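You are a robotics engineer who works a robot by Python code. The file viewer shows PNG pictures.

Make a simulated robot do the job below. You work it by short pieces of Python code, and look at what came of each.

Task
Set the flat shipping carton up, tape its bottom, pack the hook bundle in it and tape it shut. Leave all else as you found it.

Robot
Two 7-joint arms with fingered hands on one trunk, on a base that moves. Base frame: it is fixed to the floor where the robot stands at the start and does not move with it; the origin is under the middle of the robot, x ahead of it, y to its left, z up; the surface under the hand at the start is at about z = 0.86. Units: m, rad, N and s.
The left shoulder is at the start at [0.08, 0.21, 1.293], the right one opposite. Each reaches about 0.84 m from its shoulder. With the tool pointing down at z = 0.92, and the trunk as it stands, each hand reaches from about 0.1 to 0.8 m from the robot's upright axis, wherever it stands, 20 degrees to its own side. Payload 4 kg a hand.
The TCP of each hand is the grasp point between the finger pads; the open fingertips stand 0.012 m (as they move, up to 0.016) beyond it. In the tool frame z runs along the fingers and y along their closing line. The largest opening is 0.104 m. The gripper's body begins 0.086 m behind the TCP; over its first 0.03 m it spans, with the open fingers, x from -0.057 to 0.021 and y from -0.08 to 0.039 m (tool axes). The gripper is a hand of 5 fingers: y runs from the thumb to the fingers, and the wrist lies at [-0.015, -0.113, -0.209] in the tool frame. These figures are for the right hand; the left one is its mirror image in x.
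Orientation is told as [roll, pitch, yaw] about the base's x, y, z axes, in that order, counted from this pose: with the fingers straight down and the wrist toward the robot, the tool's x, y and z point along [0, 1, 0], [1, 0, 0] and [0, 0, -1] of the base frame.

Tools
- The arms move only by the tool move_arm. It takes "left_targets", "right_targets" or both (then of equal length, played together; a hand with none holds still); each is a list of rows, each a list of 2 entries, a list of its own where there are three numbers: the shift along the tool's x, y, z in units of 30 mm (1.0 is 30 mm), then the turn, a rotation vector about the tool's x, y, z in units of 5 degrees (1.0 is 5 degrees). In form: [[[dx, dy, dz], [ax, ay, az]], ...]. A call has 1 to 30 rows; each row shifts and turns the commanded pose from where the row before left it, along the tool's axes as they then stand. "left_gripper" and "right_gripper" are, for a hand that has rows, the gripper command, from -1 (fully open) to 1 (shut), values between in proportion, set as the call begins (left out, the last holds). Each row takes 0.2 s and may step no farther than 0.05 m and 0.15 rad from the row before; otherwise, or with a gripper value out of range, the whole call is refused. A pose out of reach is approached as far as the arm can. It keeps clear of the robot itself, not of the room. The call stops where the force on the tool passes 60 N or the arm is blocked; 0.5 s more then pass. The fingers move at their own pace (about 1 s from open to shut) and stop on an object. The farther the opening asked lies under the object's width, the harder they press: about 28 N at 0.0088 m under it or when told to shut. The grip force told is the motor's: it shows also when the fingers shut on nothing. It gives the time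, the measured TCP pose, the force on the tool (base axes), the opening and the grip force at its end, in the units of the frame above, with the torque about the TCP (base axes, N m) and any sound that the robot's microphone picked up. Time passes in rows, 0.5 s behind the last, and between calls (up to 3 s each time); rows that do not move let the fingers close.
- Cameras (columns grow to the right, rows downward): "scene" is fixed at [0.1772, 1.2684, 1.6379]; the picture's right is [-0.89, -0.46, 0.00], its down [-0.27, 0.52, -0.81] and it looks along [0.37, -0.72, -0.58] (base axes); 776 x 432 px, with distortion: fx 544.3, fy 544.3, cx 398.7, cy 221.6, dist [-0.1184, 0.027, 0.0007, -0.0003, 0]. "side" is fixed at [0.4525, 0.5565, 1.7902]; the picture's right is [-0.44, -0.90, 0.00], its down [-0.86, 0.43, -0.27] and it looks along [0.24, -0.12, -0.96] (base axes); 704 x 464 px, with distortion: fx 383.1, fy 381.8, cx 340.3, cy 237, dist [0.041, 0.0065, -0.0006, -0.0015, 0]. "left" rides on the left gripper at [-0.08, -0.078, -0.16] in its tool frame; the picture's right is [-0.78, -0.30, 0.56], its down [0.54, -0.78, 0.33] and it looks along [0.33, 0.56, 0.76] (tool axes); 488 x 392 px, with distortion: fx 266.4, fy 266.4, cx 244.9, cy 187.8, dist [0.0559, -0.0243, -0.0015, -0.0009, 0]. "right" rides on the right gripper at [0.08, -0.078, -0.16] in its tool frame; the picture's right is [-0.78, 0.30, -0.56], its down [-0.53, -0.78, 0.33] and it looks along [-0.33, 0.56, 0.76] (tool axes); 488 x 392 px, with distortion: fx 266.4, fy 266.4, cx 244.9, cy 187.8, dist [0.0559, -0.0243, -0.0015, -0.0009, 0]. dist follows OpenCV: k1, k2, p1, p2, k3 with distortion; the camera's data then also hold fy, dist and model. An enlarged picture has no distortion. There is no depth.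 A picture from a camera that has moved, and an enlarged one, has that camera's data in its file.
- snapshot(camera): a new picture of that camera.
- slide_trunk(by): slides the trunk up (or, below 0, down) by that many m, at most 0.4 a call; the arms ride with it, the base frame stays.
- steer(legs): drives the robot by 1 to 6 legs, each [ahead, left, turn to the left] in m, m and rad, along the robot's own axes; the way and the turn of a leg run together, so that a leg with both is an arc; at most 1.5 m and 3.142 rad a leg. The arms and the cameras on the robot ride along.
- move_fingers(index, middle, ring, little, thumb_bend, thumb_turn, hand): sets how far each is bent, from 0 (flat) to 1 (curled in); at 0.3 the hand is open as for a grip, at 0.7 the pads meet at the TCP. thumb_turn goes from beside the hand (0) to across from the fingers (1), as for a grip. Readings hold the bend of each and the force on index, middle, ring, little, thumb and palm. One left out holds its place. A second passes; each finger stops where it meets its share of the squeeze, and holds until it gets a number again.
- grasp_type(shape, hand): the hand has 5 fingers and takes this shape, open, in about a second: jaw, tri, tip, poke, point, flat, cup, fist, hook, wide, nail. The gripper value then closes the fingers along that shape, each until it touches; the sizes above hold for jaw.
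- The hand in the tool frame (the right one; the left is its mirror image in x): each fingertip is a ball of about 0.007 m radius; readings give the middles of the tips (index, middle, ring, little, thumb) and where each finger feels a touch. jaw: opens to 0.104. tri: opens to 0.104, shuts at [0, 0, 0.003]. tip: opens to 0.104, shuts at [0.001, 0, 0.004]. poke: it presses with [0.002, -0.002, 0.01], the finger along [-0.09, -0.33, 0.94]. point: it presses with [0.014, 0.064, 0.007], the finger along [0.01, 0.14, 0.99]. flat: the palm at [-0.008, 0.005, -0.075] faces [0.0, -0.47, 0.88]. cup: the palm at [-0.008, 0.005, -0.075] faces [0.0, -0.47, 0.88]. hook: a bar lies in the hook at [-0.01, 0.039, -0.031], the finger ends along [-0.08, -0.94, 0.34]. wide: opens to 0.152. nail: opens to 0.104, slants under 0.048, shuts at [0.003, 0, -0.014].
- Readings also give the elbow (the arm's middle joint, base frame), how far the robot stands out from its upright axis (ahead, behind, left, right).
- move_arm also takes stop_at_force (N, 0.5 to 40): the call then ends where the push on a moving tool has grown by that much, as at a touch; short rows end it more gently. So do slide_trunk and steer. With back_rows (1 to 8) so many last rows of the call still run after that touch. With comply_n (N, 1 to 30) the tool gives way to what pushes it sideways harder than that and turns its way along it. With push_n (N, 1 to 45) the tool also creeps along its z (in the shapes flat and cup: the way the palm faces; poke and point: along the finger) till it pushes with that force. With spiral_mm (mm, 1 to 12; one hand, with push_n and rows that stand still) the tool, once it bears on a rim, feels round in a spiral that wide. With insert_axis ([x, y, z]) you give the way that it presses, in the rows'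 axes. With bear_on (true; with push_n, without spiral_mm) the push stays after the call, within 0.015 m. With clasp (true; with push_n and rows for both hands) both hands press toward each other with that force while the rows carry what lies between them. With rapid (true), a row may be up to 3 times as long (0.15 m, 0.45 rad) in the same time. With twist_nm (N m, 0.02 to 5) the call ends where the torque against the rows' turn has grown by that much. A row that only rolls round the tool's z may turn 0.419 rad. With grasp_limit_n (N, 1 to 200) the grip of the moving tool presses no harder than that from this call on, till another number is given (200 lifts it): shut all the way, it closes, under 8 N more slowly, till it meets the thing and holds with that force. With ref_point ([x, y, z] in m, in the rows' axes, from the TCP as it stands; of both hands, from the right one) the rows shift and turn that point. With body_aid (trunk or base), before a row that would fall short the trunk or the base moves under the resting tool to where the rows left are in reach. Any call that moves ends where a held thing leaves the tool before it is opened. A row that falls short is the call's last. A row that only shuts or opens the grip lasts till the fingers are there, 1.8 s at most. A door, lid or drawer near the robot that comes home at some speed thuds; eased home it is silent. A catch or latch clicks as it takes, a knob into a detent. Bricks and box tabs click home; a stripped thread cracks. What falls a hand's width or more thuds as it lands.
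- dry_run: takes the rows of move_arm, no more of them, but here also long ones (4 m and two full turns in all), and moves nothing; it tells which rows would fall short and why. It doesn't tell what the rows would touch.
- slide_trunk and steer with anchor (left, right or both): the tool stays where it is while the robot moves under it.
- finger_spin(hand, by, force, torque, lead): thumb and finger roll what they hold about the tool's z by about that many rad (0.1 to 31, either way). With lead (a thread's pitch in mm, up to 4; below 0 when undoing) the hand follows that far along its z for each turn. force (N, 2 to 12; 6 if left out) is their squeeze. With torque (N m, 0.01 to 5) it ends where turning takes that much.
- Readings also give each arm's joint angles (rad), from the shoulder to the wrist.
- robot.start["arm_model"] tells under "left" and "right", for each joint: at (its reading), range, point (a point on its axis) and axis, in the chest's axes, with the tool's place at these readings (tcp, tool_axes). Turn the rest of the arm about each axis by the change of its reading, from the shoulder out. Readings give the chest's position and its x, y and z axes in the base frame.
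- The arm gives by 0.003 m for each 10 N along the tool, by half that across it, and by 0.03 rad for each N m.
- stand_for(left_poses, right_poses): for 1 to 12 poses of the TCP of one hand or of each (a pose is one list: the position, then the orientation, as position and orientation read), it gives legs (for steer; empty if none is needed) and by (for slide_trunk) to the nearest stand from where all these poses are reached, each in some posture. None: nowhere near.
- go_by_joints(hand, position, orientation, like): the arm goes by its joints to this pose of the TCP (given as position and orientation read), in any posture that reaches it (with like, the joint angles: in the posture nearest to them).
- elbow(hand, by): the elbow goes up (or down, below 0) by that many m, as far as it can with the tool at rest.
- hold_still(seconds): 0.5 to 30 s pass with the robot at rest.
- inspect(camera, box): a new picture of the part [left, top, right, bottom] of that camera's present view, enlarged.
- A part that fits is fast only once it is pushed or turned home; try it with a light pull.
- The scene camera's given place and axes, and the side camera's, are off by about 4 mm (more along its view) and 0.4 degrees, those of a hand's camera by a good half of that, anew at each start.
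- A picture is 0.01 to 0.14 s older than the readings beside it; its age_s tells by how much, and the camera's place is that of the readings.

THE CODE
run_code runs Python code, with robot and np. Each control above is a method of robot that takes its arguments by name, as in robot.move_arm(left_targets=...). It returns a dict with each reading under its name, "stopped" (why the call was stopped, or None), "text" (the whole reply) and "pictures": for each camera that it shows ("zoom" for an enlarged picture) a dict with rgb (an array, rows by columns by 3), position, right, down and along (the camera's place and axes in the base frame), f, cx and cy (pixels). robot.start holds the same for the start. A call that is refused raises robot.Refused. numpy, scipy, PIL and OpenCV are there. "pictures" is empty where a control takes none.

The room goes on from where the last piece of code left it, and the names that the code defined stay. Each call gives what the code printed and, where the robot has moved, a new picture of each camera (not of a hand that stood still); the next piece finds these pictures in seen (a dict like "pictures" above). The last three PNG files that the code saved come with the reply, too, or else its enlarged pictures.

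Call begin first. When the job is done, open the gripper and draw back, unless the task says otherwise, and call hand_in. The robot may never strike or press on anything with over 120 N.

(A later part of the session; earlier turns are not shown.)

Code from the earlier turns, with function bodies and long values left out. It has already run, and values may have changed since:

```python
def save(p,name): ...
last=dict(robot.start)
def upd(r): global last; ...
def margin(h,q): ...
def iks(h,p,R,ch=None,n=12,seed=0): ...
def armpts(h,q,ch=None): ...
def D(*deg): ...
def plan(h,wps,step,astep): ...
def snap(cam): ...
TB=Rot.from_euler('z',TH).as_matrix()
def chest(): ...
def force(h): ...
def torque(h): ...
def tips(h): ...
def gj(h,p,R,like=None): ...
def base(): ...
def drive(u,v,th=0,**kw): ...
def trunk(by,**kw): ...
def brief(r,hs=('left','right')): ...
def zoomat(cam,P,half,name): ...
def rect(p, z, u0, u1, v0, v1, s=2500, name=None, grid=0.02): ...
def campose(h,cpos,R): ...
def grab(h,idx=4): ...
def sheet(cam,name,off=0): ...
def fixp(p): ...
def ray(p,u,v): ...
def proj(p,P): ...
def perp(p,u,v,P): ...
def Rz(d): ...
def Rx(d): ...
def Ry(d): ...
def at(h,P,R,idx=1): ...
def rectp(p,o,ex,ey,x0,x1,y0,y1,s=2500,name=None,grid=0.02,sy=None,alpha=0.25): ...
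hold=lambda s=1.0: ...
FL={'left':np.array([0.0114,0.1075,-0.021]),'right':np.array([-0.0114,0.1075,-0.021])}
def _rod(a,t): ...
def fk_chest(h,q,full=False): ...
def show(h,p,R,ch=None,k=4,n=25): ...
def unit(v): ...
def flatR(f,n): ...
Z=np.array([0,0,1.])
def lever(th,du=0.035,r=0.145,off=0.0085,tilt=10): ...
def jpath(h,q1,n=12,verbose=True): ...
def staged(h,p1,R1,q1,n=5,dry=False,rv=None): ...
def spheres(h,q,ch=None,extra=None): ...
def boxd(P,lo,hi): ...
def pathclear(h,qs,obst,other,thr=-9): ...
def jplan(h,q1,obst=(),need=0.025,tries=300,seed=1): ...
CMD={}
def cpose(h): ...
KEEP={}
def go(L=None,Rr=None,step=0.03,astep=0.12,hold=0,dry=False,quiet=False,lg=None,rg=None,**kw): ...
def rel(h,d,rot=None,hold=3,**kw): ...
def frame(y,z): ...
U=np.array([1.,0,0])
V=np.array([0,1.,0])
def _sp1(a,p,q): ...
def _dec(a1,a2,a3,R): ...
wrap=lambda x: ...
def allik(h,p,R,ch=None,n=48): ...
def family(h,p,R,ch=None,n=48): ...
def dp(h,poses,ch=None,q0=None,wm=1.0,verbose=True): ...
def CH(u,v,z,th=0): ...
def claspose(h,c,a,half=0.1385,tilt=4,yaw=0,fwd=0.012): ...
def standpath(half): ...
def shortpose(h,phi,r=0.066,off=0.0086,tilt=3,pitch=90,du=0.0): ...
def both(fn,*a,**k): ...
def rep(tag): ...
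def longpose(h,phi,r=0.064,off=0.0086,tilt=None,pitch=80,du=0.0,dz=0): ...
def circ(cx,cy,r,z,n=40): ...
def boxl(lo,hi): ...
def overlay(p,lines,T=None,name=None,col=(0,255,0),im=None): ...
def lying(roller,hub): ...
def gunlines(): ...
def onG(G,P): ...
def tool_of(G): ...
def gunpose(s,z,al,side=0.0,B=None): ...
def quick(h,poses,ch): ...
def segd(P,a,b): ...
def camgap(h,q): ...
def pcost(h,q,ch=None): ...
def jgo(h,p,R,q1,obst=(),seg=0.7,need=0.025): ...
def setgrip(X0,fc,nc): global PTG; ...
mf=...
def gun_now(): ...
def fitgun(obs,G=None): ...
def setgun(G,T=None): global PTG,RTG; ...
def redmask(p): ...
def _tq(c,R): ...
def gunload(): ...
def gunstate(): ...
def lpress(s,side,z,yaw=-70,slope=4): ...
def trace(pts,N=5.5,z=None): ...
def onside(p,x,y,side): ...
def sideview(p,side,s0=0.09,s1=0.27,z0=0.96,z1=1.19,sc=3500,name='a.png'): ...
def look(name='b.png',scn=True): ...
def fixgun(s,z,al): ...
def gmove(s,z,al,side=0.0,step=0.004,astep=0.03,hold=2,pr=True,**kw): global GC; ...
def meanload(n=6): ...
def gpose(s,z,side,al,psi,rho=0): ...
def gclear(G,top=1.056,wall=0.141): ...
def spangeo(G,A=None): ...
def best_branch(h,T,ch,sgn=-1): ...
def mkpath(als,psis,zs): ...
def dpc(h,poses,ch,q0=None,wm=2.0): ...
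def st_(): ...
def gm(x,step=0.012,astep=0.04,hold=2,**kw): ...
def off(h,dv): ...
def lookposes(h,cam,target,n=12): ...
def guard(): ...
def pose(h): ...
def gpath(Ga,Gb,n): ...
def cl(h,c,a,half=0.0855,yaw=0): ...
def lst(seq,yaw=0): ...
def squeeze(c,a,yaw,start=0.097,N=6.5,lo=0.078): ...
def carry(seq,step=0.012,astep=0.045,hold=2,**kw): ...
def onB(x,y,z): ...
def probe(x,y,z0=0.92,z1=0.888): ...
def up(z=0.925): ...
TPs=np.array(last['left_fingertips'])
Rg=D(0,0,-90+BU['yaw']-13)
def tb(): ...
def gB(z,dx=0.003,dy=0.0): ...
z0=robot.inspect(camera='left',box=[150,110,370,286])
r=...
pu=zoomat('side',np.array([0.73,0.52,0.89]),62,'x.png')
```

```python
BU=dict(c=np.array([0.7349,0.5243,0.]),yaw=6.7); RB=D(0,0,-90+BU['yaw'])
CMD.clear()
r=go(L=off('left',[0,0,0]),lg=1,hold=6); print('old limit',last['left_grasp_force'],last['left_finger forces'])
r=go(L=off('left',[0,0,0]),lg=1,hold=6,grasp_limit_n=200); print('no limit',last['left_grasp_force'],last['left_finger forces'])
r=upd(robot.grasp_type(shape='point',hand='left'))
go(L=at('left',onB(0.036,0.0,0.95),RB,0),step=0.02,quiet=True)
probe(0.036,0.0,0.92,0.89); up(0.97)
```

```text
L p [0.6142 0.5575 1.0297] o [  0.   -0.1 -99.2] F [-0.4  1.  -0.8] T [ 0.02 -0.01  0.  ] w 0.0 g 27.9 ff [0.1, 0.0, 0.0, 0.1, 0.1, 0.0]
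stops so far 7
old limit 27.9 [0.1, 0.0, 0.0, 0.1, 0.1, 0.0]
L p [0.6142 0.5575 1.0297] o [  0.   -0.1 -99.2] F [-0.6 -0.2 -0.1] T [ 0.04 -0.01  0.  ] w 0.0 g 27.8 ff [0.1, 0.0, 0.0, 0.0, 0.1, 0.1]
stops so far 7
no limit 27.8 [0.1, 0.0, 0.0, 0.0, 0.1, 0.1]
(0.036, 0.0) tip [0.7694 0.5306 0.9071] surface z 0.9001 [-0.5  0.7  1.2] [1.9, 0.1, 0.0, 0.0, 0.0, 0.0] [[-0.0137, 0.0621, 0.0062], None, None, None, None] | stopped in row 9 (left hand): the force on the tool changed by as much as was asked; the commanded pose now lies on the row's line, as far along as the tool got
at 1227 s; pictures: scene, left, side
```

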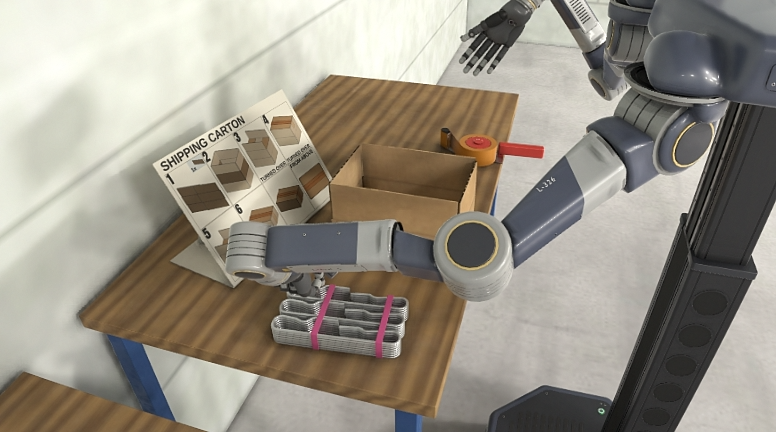

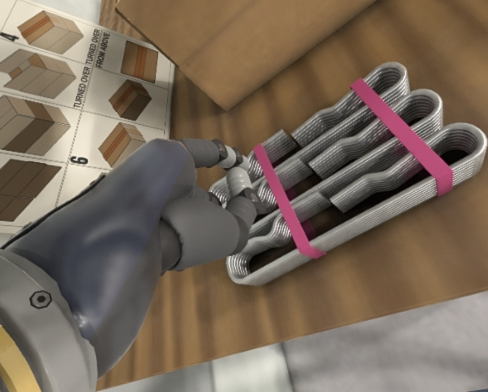

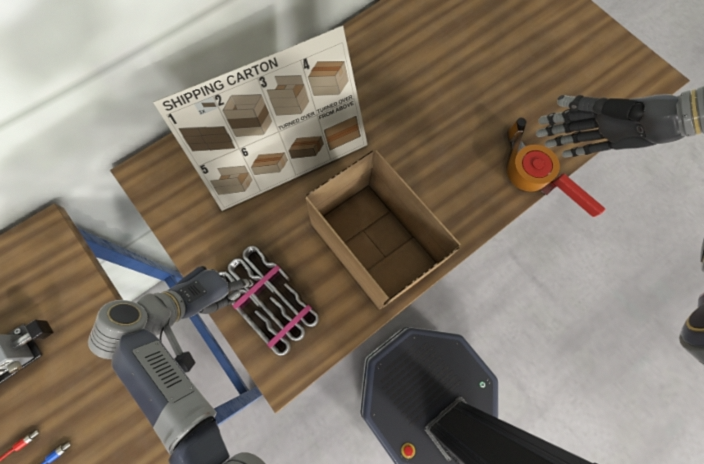

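```python
print(FL)
def bpose(h,c,yaw,y,x=0.0,z=0.870,tilt=11,tip=None):
    sg=1 if h=='left' else -1; n=-sg*V; t=np.radians(tilt); f=U*np.cos(t)+n*np.sin(t)
    return at(h,np.array([c[0],c[1],0])+Rz(yaw)@np.array([x,y,0])+Z*z,Rz(yaw)@Ry(90)@flatR(f,n),FL[h] if tip is None else tip)
BXc=np.array([0.689,0.235,0])
def seqB(h):
    y_=0.05 if h=='left' else -0.037
    return [bpose(h,BU['c'],6.7,y_,z=0.93),bpose(h,BU['c'],6.7,y_),bpose(h,BU['c'],3,y_,z=1.09),bpose(h,BXc,0,y_,z=1.09),bpose(h,BXc,0,y_,z=0.877)]
rs_=[]
for u_ in (0.12,0.18,0.24):
  for v_ in (0.33,0.39,0.45):
    for z_ in (1.30,1.37,1.44):
        rs_.append((round(sum(quick(h_,seqB(h_),CH(u_,v_,z_)) for h_ in ('left','right')),2),u_,v_,z_))
rs_.sort(); print(*rs_[:6],sep='\n')
QB={h_:dp(h_,seqB(h_),CH(*rs_[0][1:])) for h_ in ('left','right')}
for h_ in QB: print(armpts(h_,QB[h_][1],CH(*rs_[0][1:]))[5:].round(3))
```

```text
{'left': array([ 0.0114,  0.1075, -0.021 ]), 'right': array([-0.0114,  0.1075, -0.021 ])}
(np.float64(4.8), 0.24, 0.39, 1.3)
(np.float64(5.37), 0.24, 0.45, 1.3)
(np.float64(5.49), 0.24, 0.39, 1.37)
(np.float64(5.53), 0.18, 0.39, 1.3)
(np.float64(5.65), 0.18, 0.45, 1.3)
(np.float64(5.91), 0.24, 0.45, 1.37)
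left total 3.3
   [ 0.99  1.18 -1.52  1.47 -1.42  1.25 -1.07] m 0.76 elbow [0.45 0.84 1.19]
   [ 0.98  1.05 -1.56  1.38 -1.51  1.2  -1.17] m 0.81 elbow [0.45 0.83 1.15]
   [ 0.91  1.47 -1.25  1.46 -1.19  1.52 -0.94] m 0.49 elbow [0.48 0.85 1.26]
   [ 0.22  1.58 -1.38  1.45 -1.37  1.17 -0.37] m 0.59 elbow [0.61 0.68 1.3 ]
   [ 0.22  1.15 -1.63  1.33 -1.64  0.86 -0.56] m 0.94 elbow [0.58 0.68 1.18]
right total 3.58
   [ 0.16  1.31 -1.57  1.13 -1.34  1.01 -0.86] m 0.85 elbow [0.6  0.11 1.22]
   [ 0.13  1.21 -1.62  1.04 -1.34  0.93 -0.96] m 0.95 elbow [0.59 0.12 1.2 ]
   [ 0.19  1.66 -1.49  1.23 -1.16  1.16 -0.63] m 0.51 elbow [0.61 0.1  1.32]
   [ 1.05  1.56 -1.36  1.62 -1.04  1.43 -0.99] m 0.57 elbow [ 0.45 -0.09  1.29]
   [ 1.07  1.19 -1.74  1.5  -1.34  1.13 -1.26] m 0.80 elbow [ 0.43 -0.08  1.19]
[[0.712 0.688 1.136]
 [0.717 0.647 1.08 ]]
[[0.749 0.373 1.136]
 [0.744 0.413 1.08 ]]
at 1227 s; pictures: none, as the robot has not moved
```

```python
CMD.clear()
go(L=off('left',[-0.08,-0.02,0.17]),step=0.03,quiet=True)
r=upd(robot.grasp_type(shape='flat',hand='left'))
drive(0.22,0.37,0)
BX=dict(c=np.array([0.689,0.2375,0.]),yaw=0.0,zh=0.963)
def outpose(h,phi,r=0.064,off_=0.0086,tilt=0,dz=0):
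    sg=1 if h=='left' else -1; t=np.radians(phi)
    y_=0.091+r*np.sin(t)-off_*np.cos(t); z_=BX['zh']+r*np.cos(t)+off_*np.sin(t)+dz
    return bpose(h,BX['c'],BX['yaw'],sg*y_,z=z_,tilt=tilt)
for h_ in ('right','left'):
    T_=bpose(h_,BX['c'],0,0.075 if h_=='left' else -0.075,z=1.11,tilt=4)
    q_=np.array(last[h_+'_joint angles'])
    fam=[q for q in family(h_,*T_) if q[5]<0 and q[6]>0.8]; print(h_,q_,[q.round(2) for q in fam[:2]])
    dp(h_,[T_,outpose(h_,0),outpose(h_,75)]+seqB(h_),q0=fam[0])
```

```text
base [0.2243 0.3681 0.001 ] None
right [ 1.494  1.004 -0.757  1.963  1.656 -1.798  1.709] [array([ 0.95,  1.48, -1.31,  1.57,  1.89, -1.54,  2.22]), array([ 0.97,  1.57, -1.4 ,  1.57,  1.98, -1.45,  2.19])]
right total 9.15
   [ 0.95  1.48 -1.31  1.57  1.89 -1.54  2.22] m 0.47 elbow [ 0.46 -0.1   1.31]
   [ 0.94  1.3  -1.41  1.59  1.66 -1.48  2.19] m 0.53 elbow [ 0.45 -0.09  1.26]
   [ 1.08  1.28 -1.5   1.5   1.67 -1.45  1.95] m 0.56 elbow [ 0.42 -0.11  1.25]
   [ 0.02  1.19 -1.44  0.92  1.7  -1.03  2.18] m 0.83 elbow [0.58 0.13 1.23]
   [-0.03  1.1  -1.45  0.78  1.72 -0.96  2.04] m 0.75 elbow [0.57 0.14 1.2 ]
   [ 0.07  1.45 -1.32  1.1   1.72 -1.23  2.48] m 0.52 elbow [0.6  0.11 1.3 ]
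   [ 0.94  1.35 -1.29  1.59  1.86 -1.48  2.21] m 0.53 elbow [ 0.46 -0.09  1.27]
   [ 0.97  0.97 -1.6   1.37  1.59 -1.2   1.86] m 0.80 elbow [ 0.42 -0.06  1.17]
left [ 0.963  1.295 -1.138  1.253  1.775 -1.646 -1.166] [array([ 0.28,  1.74, -1.6 ,  1.42,  1.97, -1.11,  2.66]), array([ 0.19,  1.33, -1.09,  1.42,  1.45, -1.53,  2.72])]
left total 7.87
   [ 0.28  1.74 -1.6   1.42  1.97 -1.11  2.66] m 0.34 elbow [0.58 0.68 1.39]
   [ 0.24  1.51 -1.61  1.41  1.7  -1.12  2.69] m 0.31 elbow [0.59 0.67 1.32]
   [ 0.45  1.32 -1.55  1.5   1.55 -1.2   2.57] m 0.43 elbow [0.55 0.72 1.27]
   [ 0.96  1.03 -1.41  1.31  1.6  -1.33  1.92] m 0.68 elbow [0.43 0.8  1.19]
   [ 0.93  0.92 -1.42  1.19  1.53 -1.27  1.8 ] m 0.74 elbow [0.43 0.78 1.16]
   [ 0.89  1.3  -1.17  1.37  1.78 -1.6   2.1 ] m 0.41 elbow [0.47 0.81 1.25]
   [ 0.25  1.32 -1.22  1.45  1.54 -1.31  2.68] m 0.32 elbow [0.58 0.66 1.26]
   [ 0.26  0.93 -1.43  1.23  1.35 -0.98  2.38] m 0.62 elbow [0.53 0.65 1.16]
at 1232 s; pictures: scene, right, left, side
```

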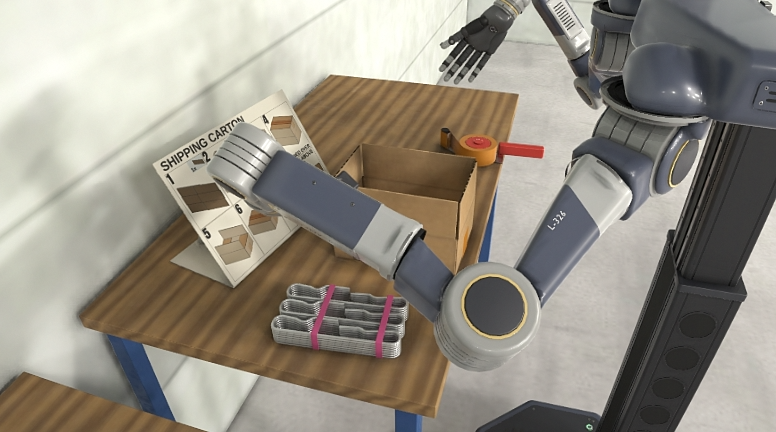

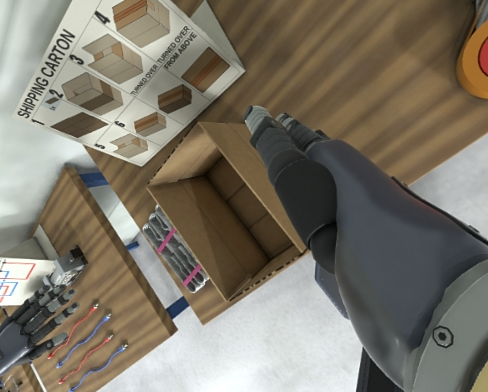

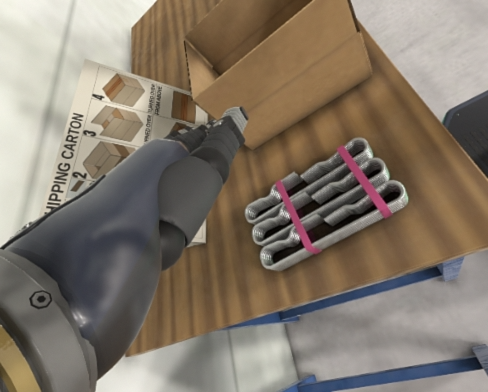

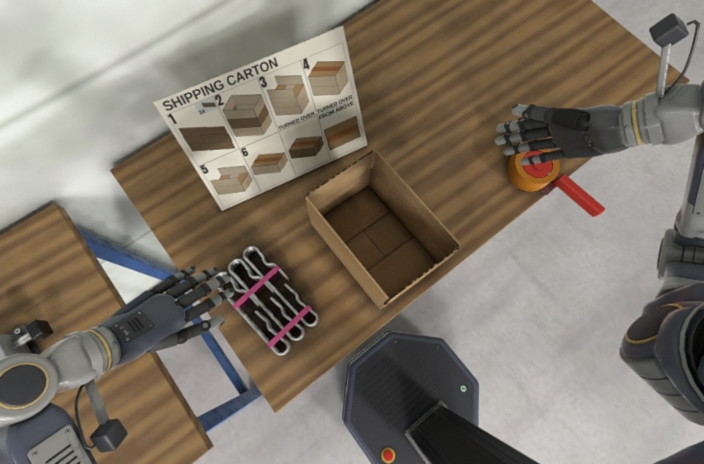

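```python
pb=zoomat('side',np.array([0.69,0.235,1.0]),85,'x.png')
rect(pb,1.053,0.52,0.87,0.10,0.37,2000,'a.png',0.05)
pu=zoomat('side',np.array([0.73,0.52,0.89]),62,'x.png')
def brect(p,name,z=0.898):
    e1=Rz(BU['yaw'])@U; e2=Rz(BU['yaw'])@V
    return rectp(p,BU['c']+Z*z,-e2,e1,-0.09,0.09,-0.14,0.14,2800,name,0.02)
brect(pu,'b.png'); 
import os; os.remove('x.png')
CART=[((0.54,0.13,0.85),(0.84,0.34,1.07)),((0.39,-0.29,0.85),(0.73,-0.13,0.93)),((0.58,0.44,0.85),(0.87,0.61,0.92))]
T_=bpose('left',BU['c'],0,0.0,x=-0.04,z=1.11,tilt=8)
fam=[q for q in family('left',*T_) if q[5]<0 and q[6]>0.8]; print(fam[0].round(2))
for i_ in range(3):
    if jgo('left',*T_,fam[0],CART): break
    if np.linalg.norm(pose('left')[0]-T_[0])<0.01: break
```

```text
[ 0.87  1.41 -1.26  1.57  1.86 -1.51  2.27]
L p [0.707  0.4671 1.204 ] o [ 0.6 70.  90.8] F [-0.4  0.5  0.4] T [ 0.04 -0.01 -0.02] w 0.0 g 0.1 ff [0.0, 0.0, 0.1, 0.0, 0.0, 0.1]
  q [0.862, 1.388, -1.229, 1.58, 1.826, -1.538, 2.297] elbow [0.48 0.81 1.28]
at 1239 s; pictures: scene, left, side, a.png, b.png
```

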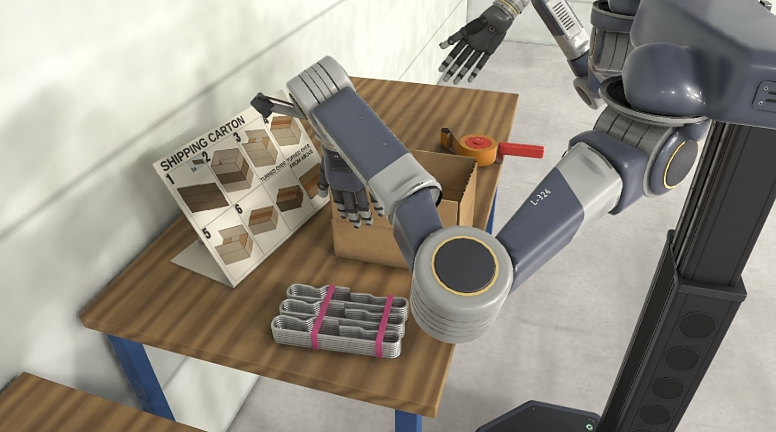

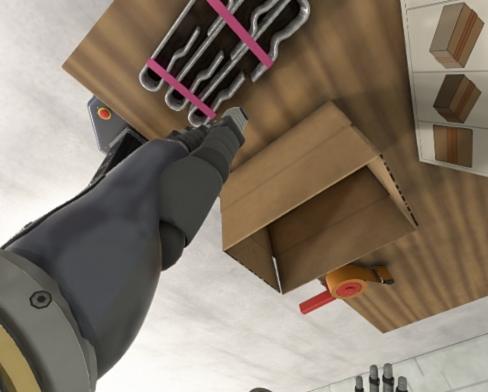

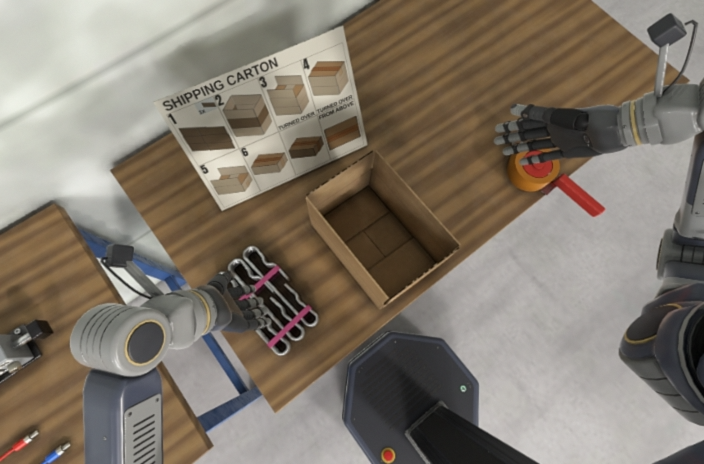

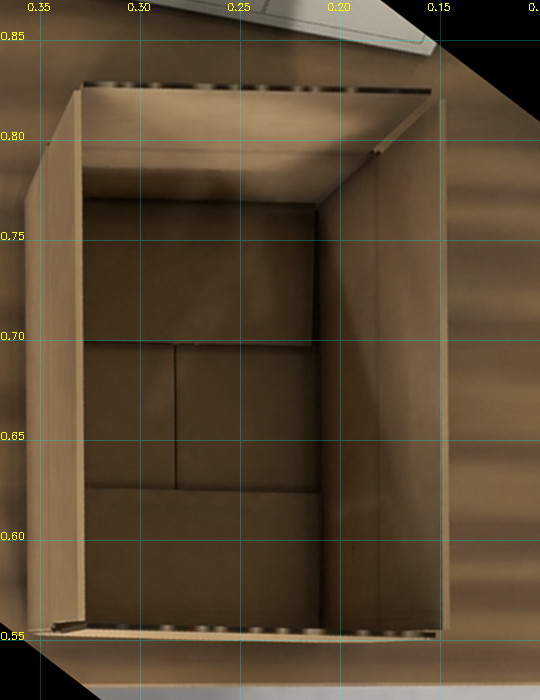

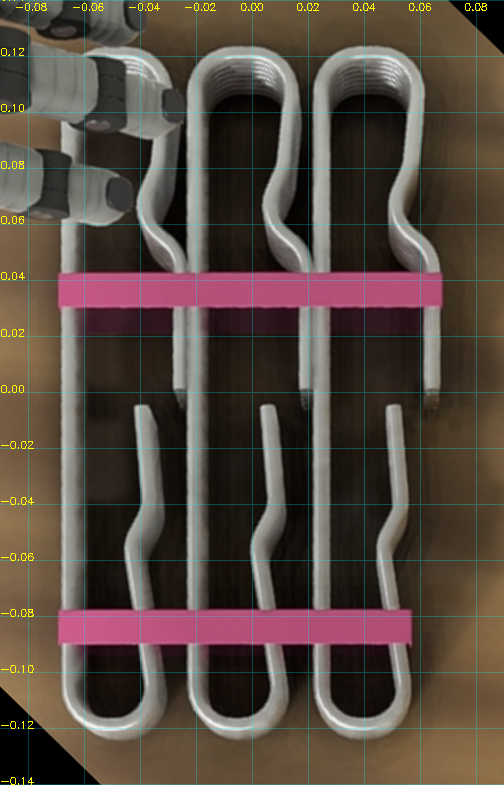

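```python
BX=dict(c=np.array([0.690,0.239,0.]),yaw=0.0,zh=0.963)
def pair(fn): return dict(L=fn('left'),Rr=fn('right'))
SG={'left':1,'right':-1}
CMD.clear()
mv=pair(lambda h:[bpose(h,BX['c'],0,SG[h]*0.06,z=1.11,tilt=2)])
go(**mv,dry=True)
r=go(**mv,step=0.025,astep=0.08); print(last['left_joint angles'],last['right_joint angles'])
go(**pair(lambda h:[bpose(h,BX['c'],0,SG[h]*0.066,z=1.027,tilt=0)]+[outpose(h,p_) for p_ in (0,25,50,75)]),dry=True);
```

```text
['every row is in reach']
L p [0.6999 0.2342 1.1964] o [-0.1 64.1 89.7] F [0.1 0.5 0.1] T [-0.01  0.03  0.  ] w 0.0 g 0.1 ff [0.1, 0.0, 0.0, 0.0, 0.0, 0.0]
R p [0.7028 0.2449 1.1967] o [  0.3  63.9 -89.7] F [ 0.2 -0.   0.2] T [ 0.03  0.   -0.01] w 0.0 g 0.1 ff [0.0, 0.0, 0.1, 0.1, 0.0, 0.0]
stops so far 7
[0.185, 1.518, -1.319, 1.388, 1.646, -1.368, 2.754] [0.824, 1.299, -1.08, 1.6, 1.653, -1.74, 2.33]
['every row is in reach']
at 1242 s; pictures: scene, right, left, side
```

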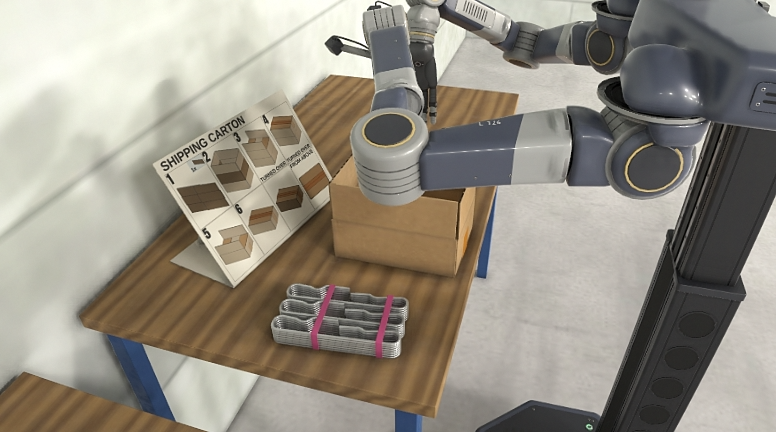

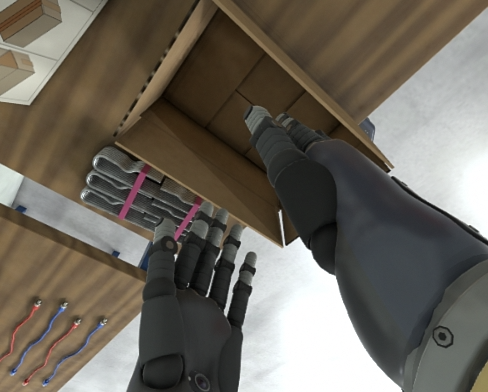

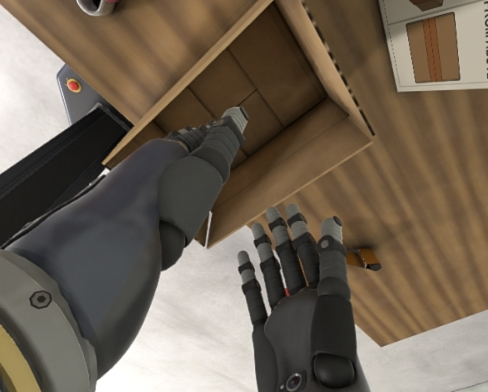

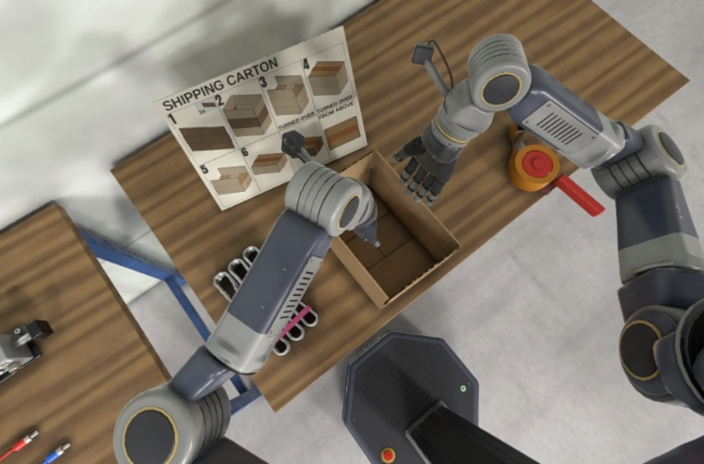

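```python
KEEP['left']=KEEP['right']=True
r=go(**pair(lambda h:[bpose(h,BX['c'],0,SG[h]*0.066,z=1.027,tilt=0)]),step=0.012,quiet=True,stop_at_force=4); print(r['stopped'])
for ph in ([0,10],[20,30],[40,50],[58,65,72]):
    r=go(**pair(lambda h:[outpose(h,p_) for p_ in ph]),step=0.005,hold=2,quiet=True)
    print(ph[-1],force('left').round(1),force('right').round(1),last['left_finger forces'],last['right_finger forces'],r['stopped'],r.get('heard'))
    if r['stopped'] or max(np.linalg.norm(force(h_)) for h_ in SG)>14: break
zoomat('scene',np.array([0.69,0.24,0.97]),80,'a.png');
```

```text
None
10 [ 0.1 -3.3 -1.1] [-0.2  2.8  0.3] [0.0, 3.0, 0.1, 0.0, 0.0, 0.1] [0.0, 2.9, 0.0, 0.1, 0.1, 0.0] None None
30 [-0.2 -5.7  0. ] [0.4 5.6 0.8] [0.0, 5.6, 0.0, 0.0, 0.0, 0.1] [0.0, 5.5, 0.1, 0.1, 0.1, 0.0] None None
50 [-0.7 -7.6  3. ] [0.1 8.2 3.4] [0.1, 7.3, 0.0, 0.1, 0.0, 0.0] [0.1, 8.0, 0.0, 0.0, 0.1, 0.0] None None
72 [-0.5 -1.6  4.3] [-0.3  3.1  3. ] [0.0, 4.3, 0.0, 0.1, 0.0, 0.0] [0.0, 4.4, 0.0, 0.1, 0.0, 0.0] None None
at 1255 s; pictures: scene, right, left, side, a.png
```

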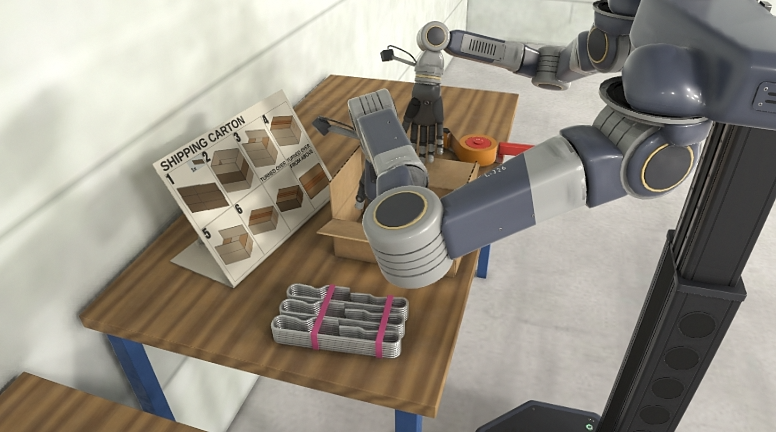

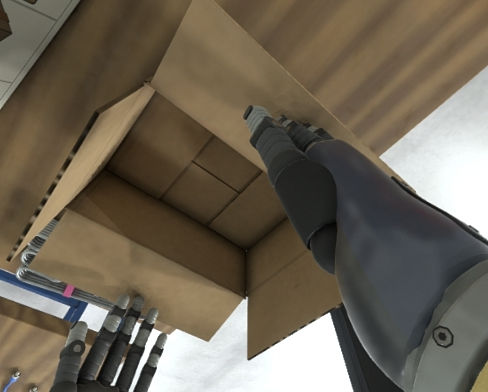

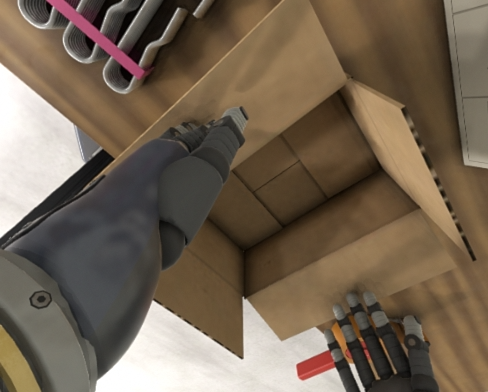

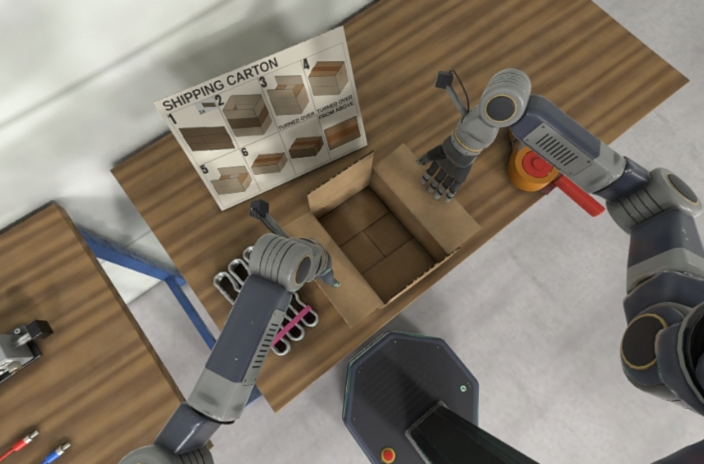

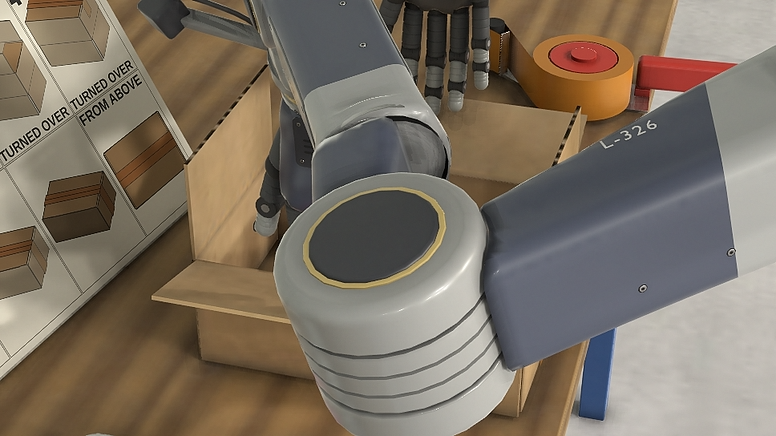

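```python
hold(2)
r=go(**pair(lambda h:[outpose(h,p_) for p_ in (62,50,38,26,15)]),step=0.007,hold=1,quiet=True); print(force('left').round(1),force('right').round(1))
r=go(**pair(lambda h:[bpose(h,BX['c'],0,SG[h]*0.08,z=1.11,tilt=3)]),step=0.02,quiet=True)
mv=pair(lambda h:[bpose(h,BU['c'],BU['yaw'],0.052 if h=='left' else -0.038,z=1.09,tilt=7)])
go(**mv,dry=True); r=go(**mv,step=0.025)
print(last['left_joint angles'],last['right_joint angles'],(TB.T@last['right_elbow']).round(2))
zoomat('scene',np.array([0.69,0.24,0.97]),80,'a.png');
```

```text
[ 0.2  1.8 -0.3] [ 0.1 -0.1  0.2]
['every row is in reach']
L p [0.7469 0.522  1.1813] o [-0.6 69.1 95.9] F [1.2 0.3 0.5] T [ 0.01 -0.03  0.  ] w 0.0 g 0.2 ff [0.1, 0.0, 0.1, 0.0, 0.0, 0.0]
R p [0.7443 0.5448 1.1829] o [ -0.2  69.1 -83.5] F [ 0.3 -0.2  0.2] T [ 0.02  0.01 -0.02] w 0.0 g 0.0 ff [0.0, 0.1, 0.0, 0.1, 0.0, 0.1]
stops so far 7
[0.911, 1.356, -1.243, 1.457, 1.765, -1.531, 2.211] [-0.01, 1.381, -1.133, 1.049, 1.538, -1.41, 2.438] [0.59 0.14 1.28]
at 1265 s; pictures: scene, right, left, side, a.png
```

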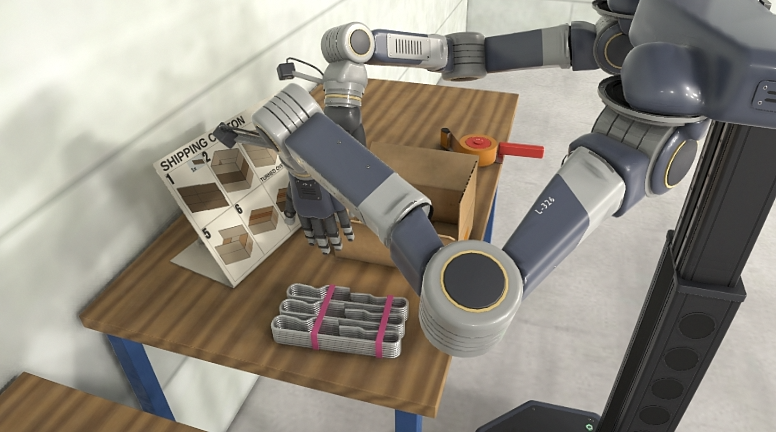

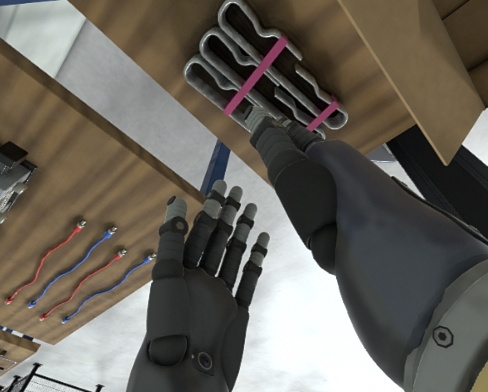

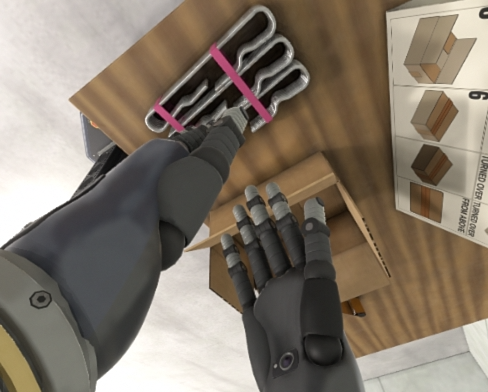

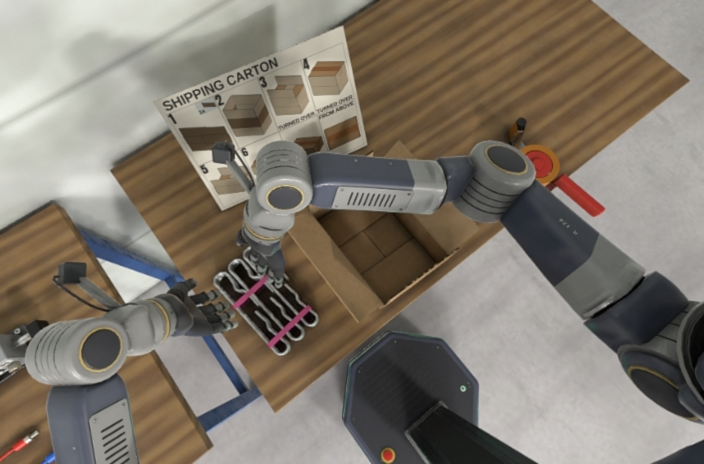

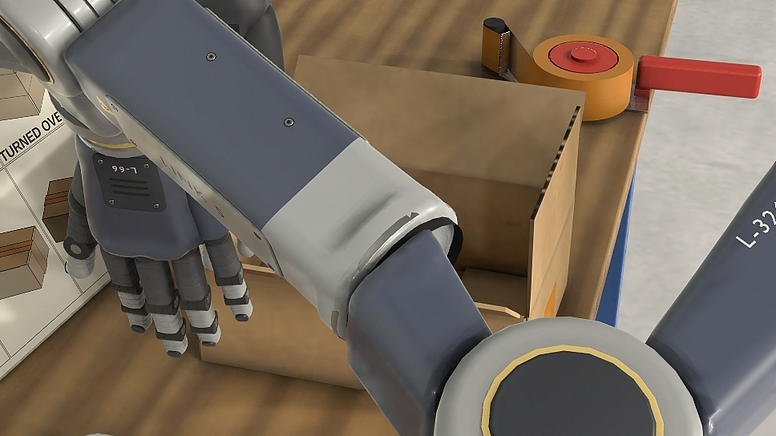

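```python
def tbh(h): return (Rz(-BU['yaw'])@(np.array(tips(h))-BU['c']).T).T.round(4)
XB={'left':-0.0105,'right':-0.003}; YB={'left':0.0515,'right':-0.0375}; TL={'left':6,'right':5}
def cpz(h,c,yaw,z,sq=0.0,dt=0): return bpose(h,c,yaw,YB[h]-SG[h]*sq,x=XB[h],z=z,tilt=TL[h]+dt)
r=go(**pair(lambda h:[cpz(h,BU['c'],BU['yaw'],0.95)]),step=0.015,quiet=True)
r=go(**pair(lambda h:[cpz(h,BU['c'],BU['yaw'],0.912)]),step=0.004,hold=2,stop_at_force=3); print(r['stopped'])
mf('left',index=0.09)
print(tbh('left'));print(tbh('right'))
z0=robot.inspect(camera='left',box=[130,40,350,216]); save(z0['pictures']['zoom'],'a.png')
z0=robot.inspect(camera='right',box=[138,40,358,216]); save(z0['pictures']['zoom'],'b.png')
```

```text
L p [0.7373 0.517  1.0042] o [-0.1 68.3 96.3] F [-0.3  0.7  0.2] T [-0.02 -0.01 -0.05] w 0.0 g 0.1 ff [0.0, 0.0, 0.0, 0.1, 0.0, 0.0]
R p [0.742  0.547  1.0025] o [ -0.1  67.1 -83.3] F [ 0.7  0.6 -0.3] T [-0.02 -0.01  0.  ] w 0.0 g 0.1 ff [0.1, 0.1, 0.0, 0.0, 0.0, 0.0]
stops so far 7
None
[0.08, 0.0, 0.01, 0.0, 0.7, 0.0] [0.0, 0.0, 0.0, 0.1, 0.0, 0.0] [-0.2  0.1  0.7] [ 0.02 -0.01  0.02] None
[[ 0.0118  0.0371  0.9295]
 [-0.009   0.0498  0.9128]
 [-0.0291  0.0504  0.9222]
 [-0.0536  0.0545  0.9465]
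 [ 0.0419  0.0568  0.9696]]
[[ 0.0223 -0.0377  0.923 ]
 [-0.0011 -0.0335  0.9131]
 [-0.0229 -0.0383  0.9219]
 [-0.0456 -0.0402  0.9468]
 [ 0.0509 -0.0436  0.9684]]
at 1272 s; pictures: scene, right, left, side, a.png, b.png
```

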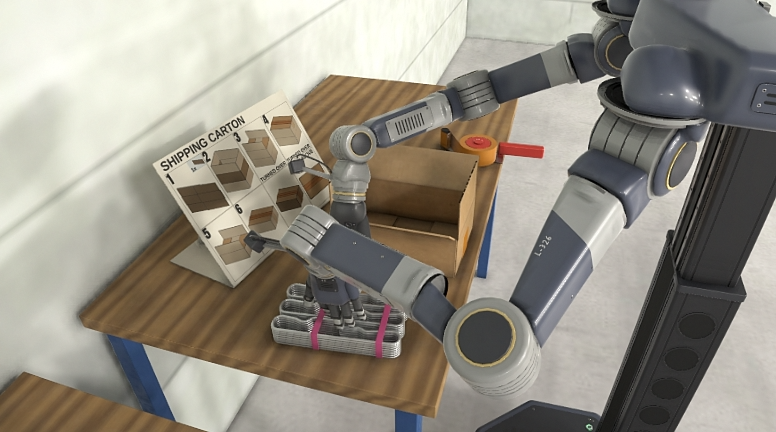

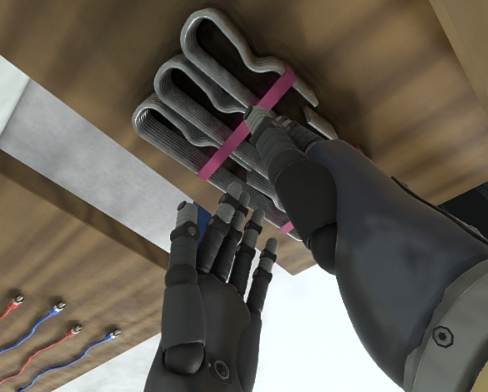

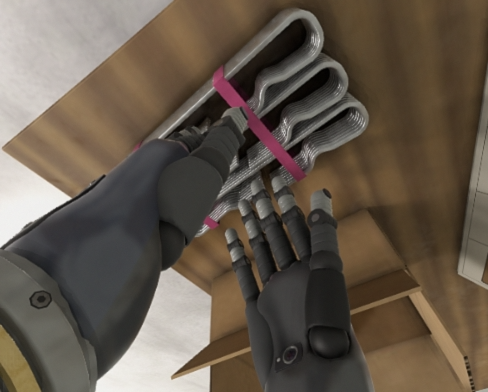

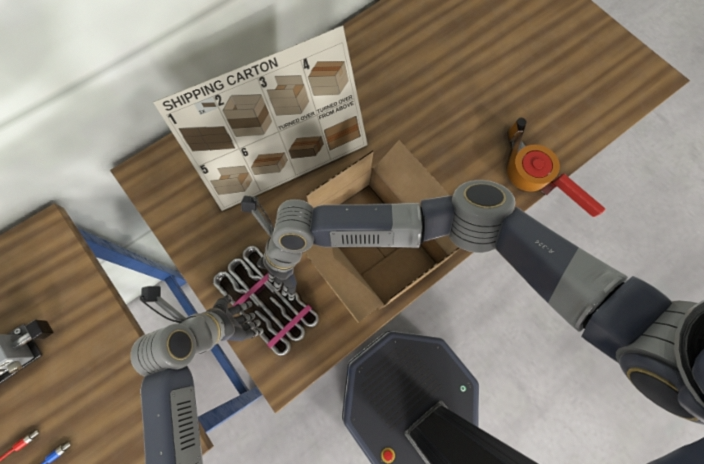

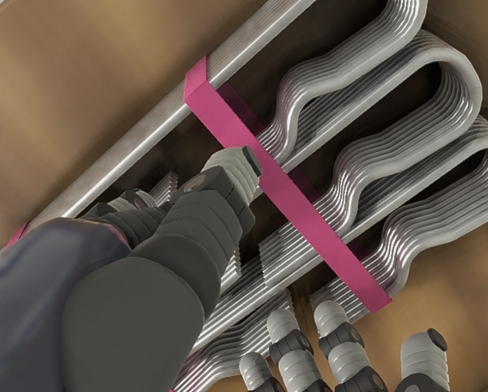

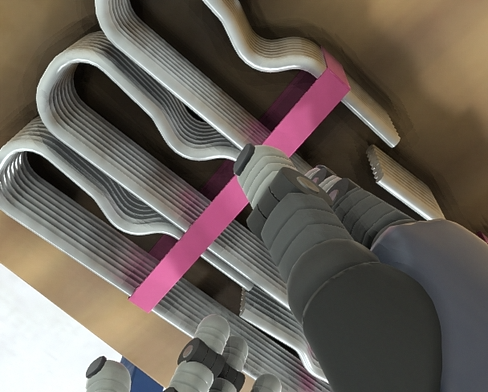

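```python
XB={'left':-0.0125,'right':-0.006}; YB={'left':0.053,'right':-0.040}
r=go(**pair(lambda h:[cpz(h,BU['c'],BU['yaw'],0.908)]),step=0.002,hold=1,quiet=True)
r=go(**pair(lambda h:[cpz(h,BU['c'],BU['yaw'],0.869)]),step=0.002,hold=2,stop_at_force=4); print(r['stopped'])
print(tbh('left'));print(tbh('right'))
def both_(tag=''):
    print(tag,'L',force('left').round(1),last['left_finger forces'][:4],'R',force('right').round(1),last['right_finger forces'][:4],last['left_bend'][:4],last['right_bend'][:4])
if not r['stopped']:
    for sq in (0.003,0.006,0.009,0.012):
        r=go(**pair(lambda h:[cpz(h,BU['c'],BU['yaw'],0.869,sq)]),step=0.002,hold=2,quiet=True); both_(sq)
    print(tbh('left'));print(tbh('right'))
```

```text
STOPPED: stopped in row 16 (left hand): the force on the tool changed by as much as was asked; the commanded pose now lies on the row's line, as far along as the tool got
L p [0.7345 0.5153 0.9736] o [ 0.2 68.4 96.6] F [ 0.9 -4.8  1.8] T [-0.07 -0.01  0.  ] w 0.039 g 6.9 ff [0.0, 14.1, 0.0, 0.0, 0.1, 0.0]
R p [0.7381 0.5451 0.971 ] o [ -0.3  67.2 -83.6] F [-0.3  0.5  1. ] T [ 0.02  0.07 -0.04] w 0.0 g 0.1 ff [0.0, 0.0, 1.6, 0.1, 0.0, 0.0]
stops so far 7
stopped in row 16 (left hand): the force on the tool changed by as much as was asked; the commanded pose now lies on the row's line, as far along as the tool got
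[[ 0.0087  0.0358  0.8987]
 [-0.0118  0.0458  0.8821]
 [-0.0322  0.049   0.8915]
 [-0.0568  0.053   0.9157]
 [ 0.0387  0.0556  0.9388]]
[[ 0.018  -0.0392  0.8912]
 [-0.0054 -0.0349  0.8813]
 [-0.0273 -0.0376  0.8918]
 [-0.0499 -0.0416  0.9151]
 [ 0.0466 -0.0452  0.9365]]
at 1277 s; pictures: scene, right, left, side
```

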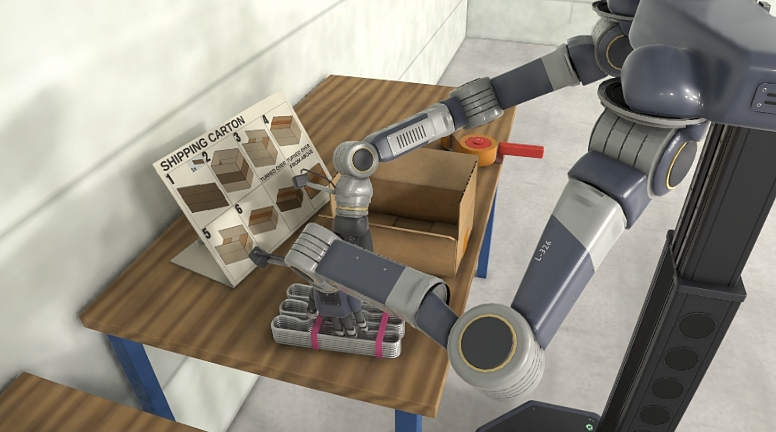

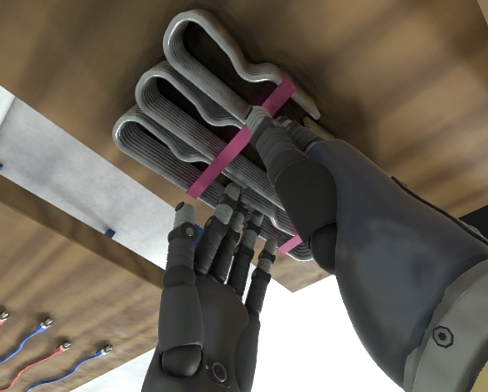

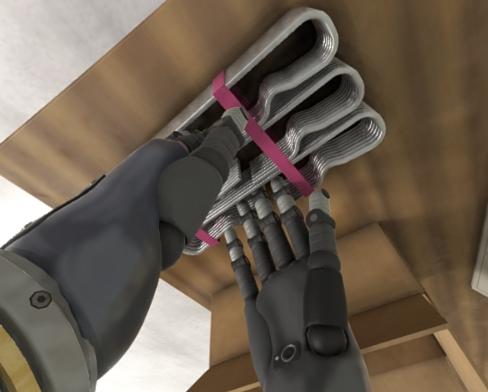

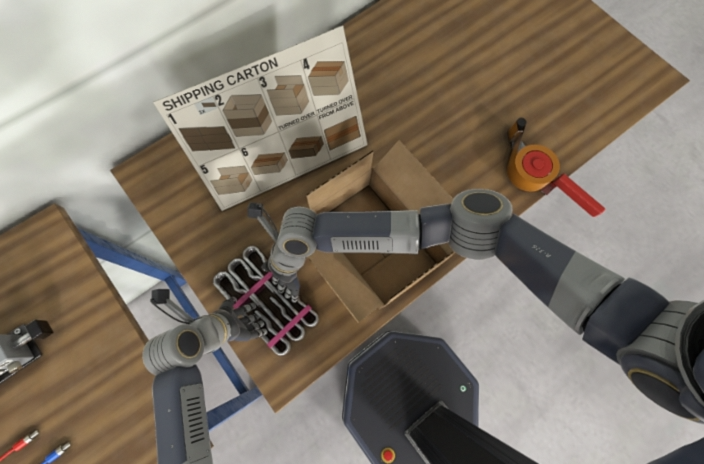

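```python
def touches(h):
    p,R=pose(h); return [None if t is None else (Rz(-BU['yaw'])@(p+R@np.array(t)-BU['c'])).round(4).tolist() for t in last[h+'_touch']]
print(touches('left'),touches('right')); print(last['left_bend'],last['right_bend'],last['left_fingertips'],last['right_fingertips'])
CMD.clear()
TL={'left':0,'right':0}; YB={'left':0.0495,'right':-0.039}
r=go(L=off('left',[0,0,0.008]),Rr=off('right',[0,0,0.008]),step=0.002,hold=1,quiet=True); both_()
r=go(**pair(lambda h:[cpz(h,BU['c'],BU['yaw'],0.892)]),step=0.003,astep=0.02,hold=2,quiet=True); both_()
print(tbh('left'));print(tbh('right'))
zoomat('side',onB(0,0,0.9),45,'a.png');
```

```text
[None, [-0.0127, 0.0626, 0.8995], None, None, None] [None, None, [-0.0263, -0.05, 0.8993], None, None]
[0.08, 0.01, 0.01, 0.0, 0.7, 0.0] [0.0, 0.01, 0.02, 0.0, 0.32, 0.0] [[-0.01, 0.0861, -0.014], [0.0105, 0.1052, -0.0171], [0.031, 0.0977, -0.0234], [0.0556, 0.0766, -0.036], [-0.0399, 0.0562, -0.0473]] [[0.0126, 0.0966, -0.0239], [-0.0108, 0.1041, -0.0161], [-0.0327, 0.0955, -0.0226], [-0.0554, 0.0756, -0.0353], [0.0411, 0.0571, -0.047]]
 L [ 0.7 -1.1  0.8] [0.1, 1.3, 0.0, 0.0] R [-0.2 -0.7  0.8] [0.1, 0.1, 0.1, 0.1] [0.08, 0.01, 0.01, 0.0] [0.0, 0.01, 0.0, 0.0]
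 L [ 0.1 -0.3  0. ] [0.0, 0.0, 0.0, 0.1] R [-0.4  0.8  0.5] [0.0, 0.1, 0.1, 0.0] [0.08, 0.0, 0.01, 0.0] [0.0, 0.0, 0.0, 0.0]
[[ 0.0099  0.0369  0.9081]
 [-0.0113  0.0522  0.892 ]
 [-0.0312  0.0505  0.9023]
 [-0.0558  0.0514  0.9268]
 [ 0.0396  0.0522  0.9503]]
[[ 0.0189 -0.0373  0.9033]
 [-0.0049 -0.0355  0.8932]
 [-0.0268 -0.0376  0.9024]
 [-0.0493 -0.0375  0.9267]
 [ 0.0471 -0.0388  0.9492]]
at 1281 s; pictures: scene, right, left, side, a.png
```

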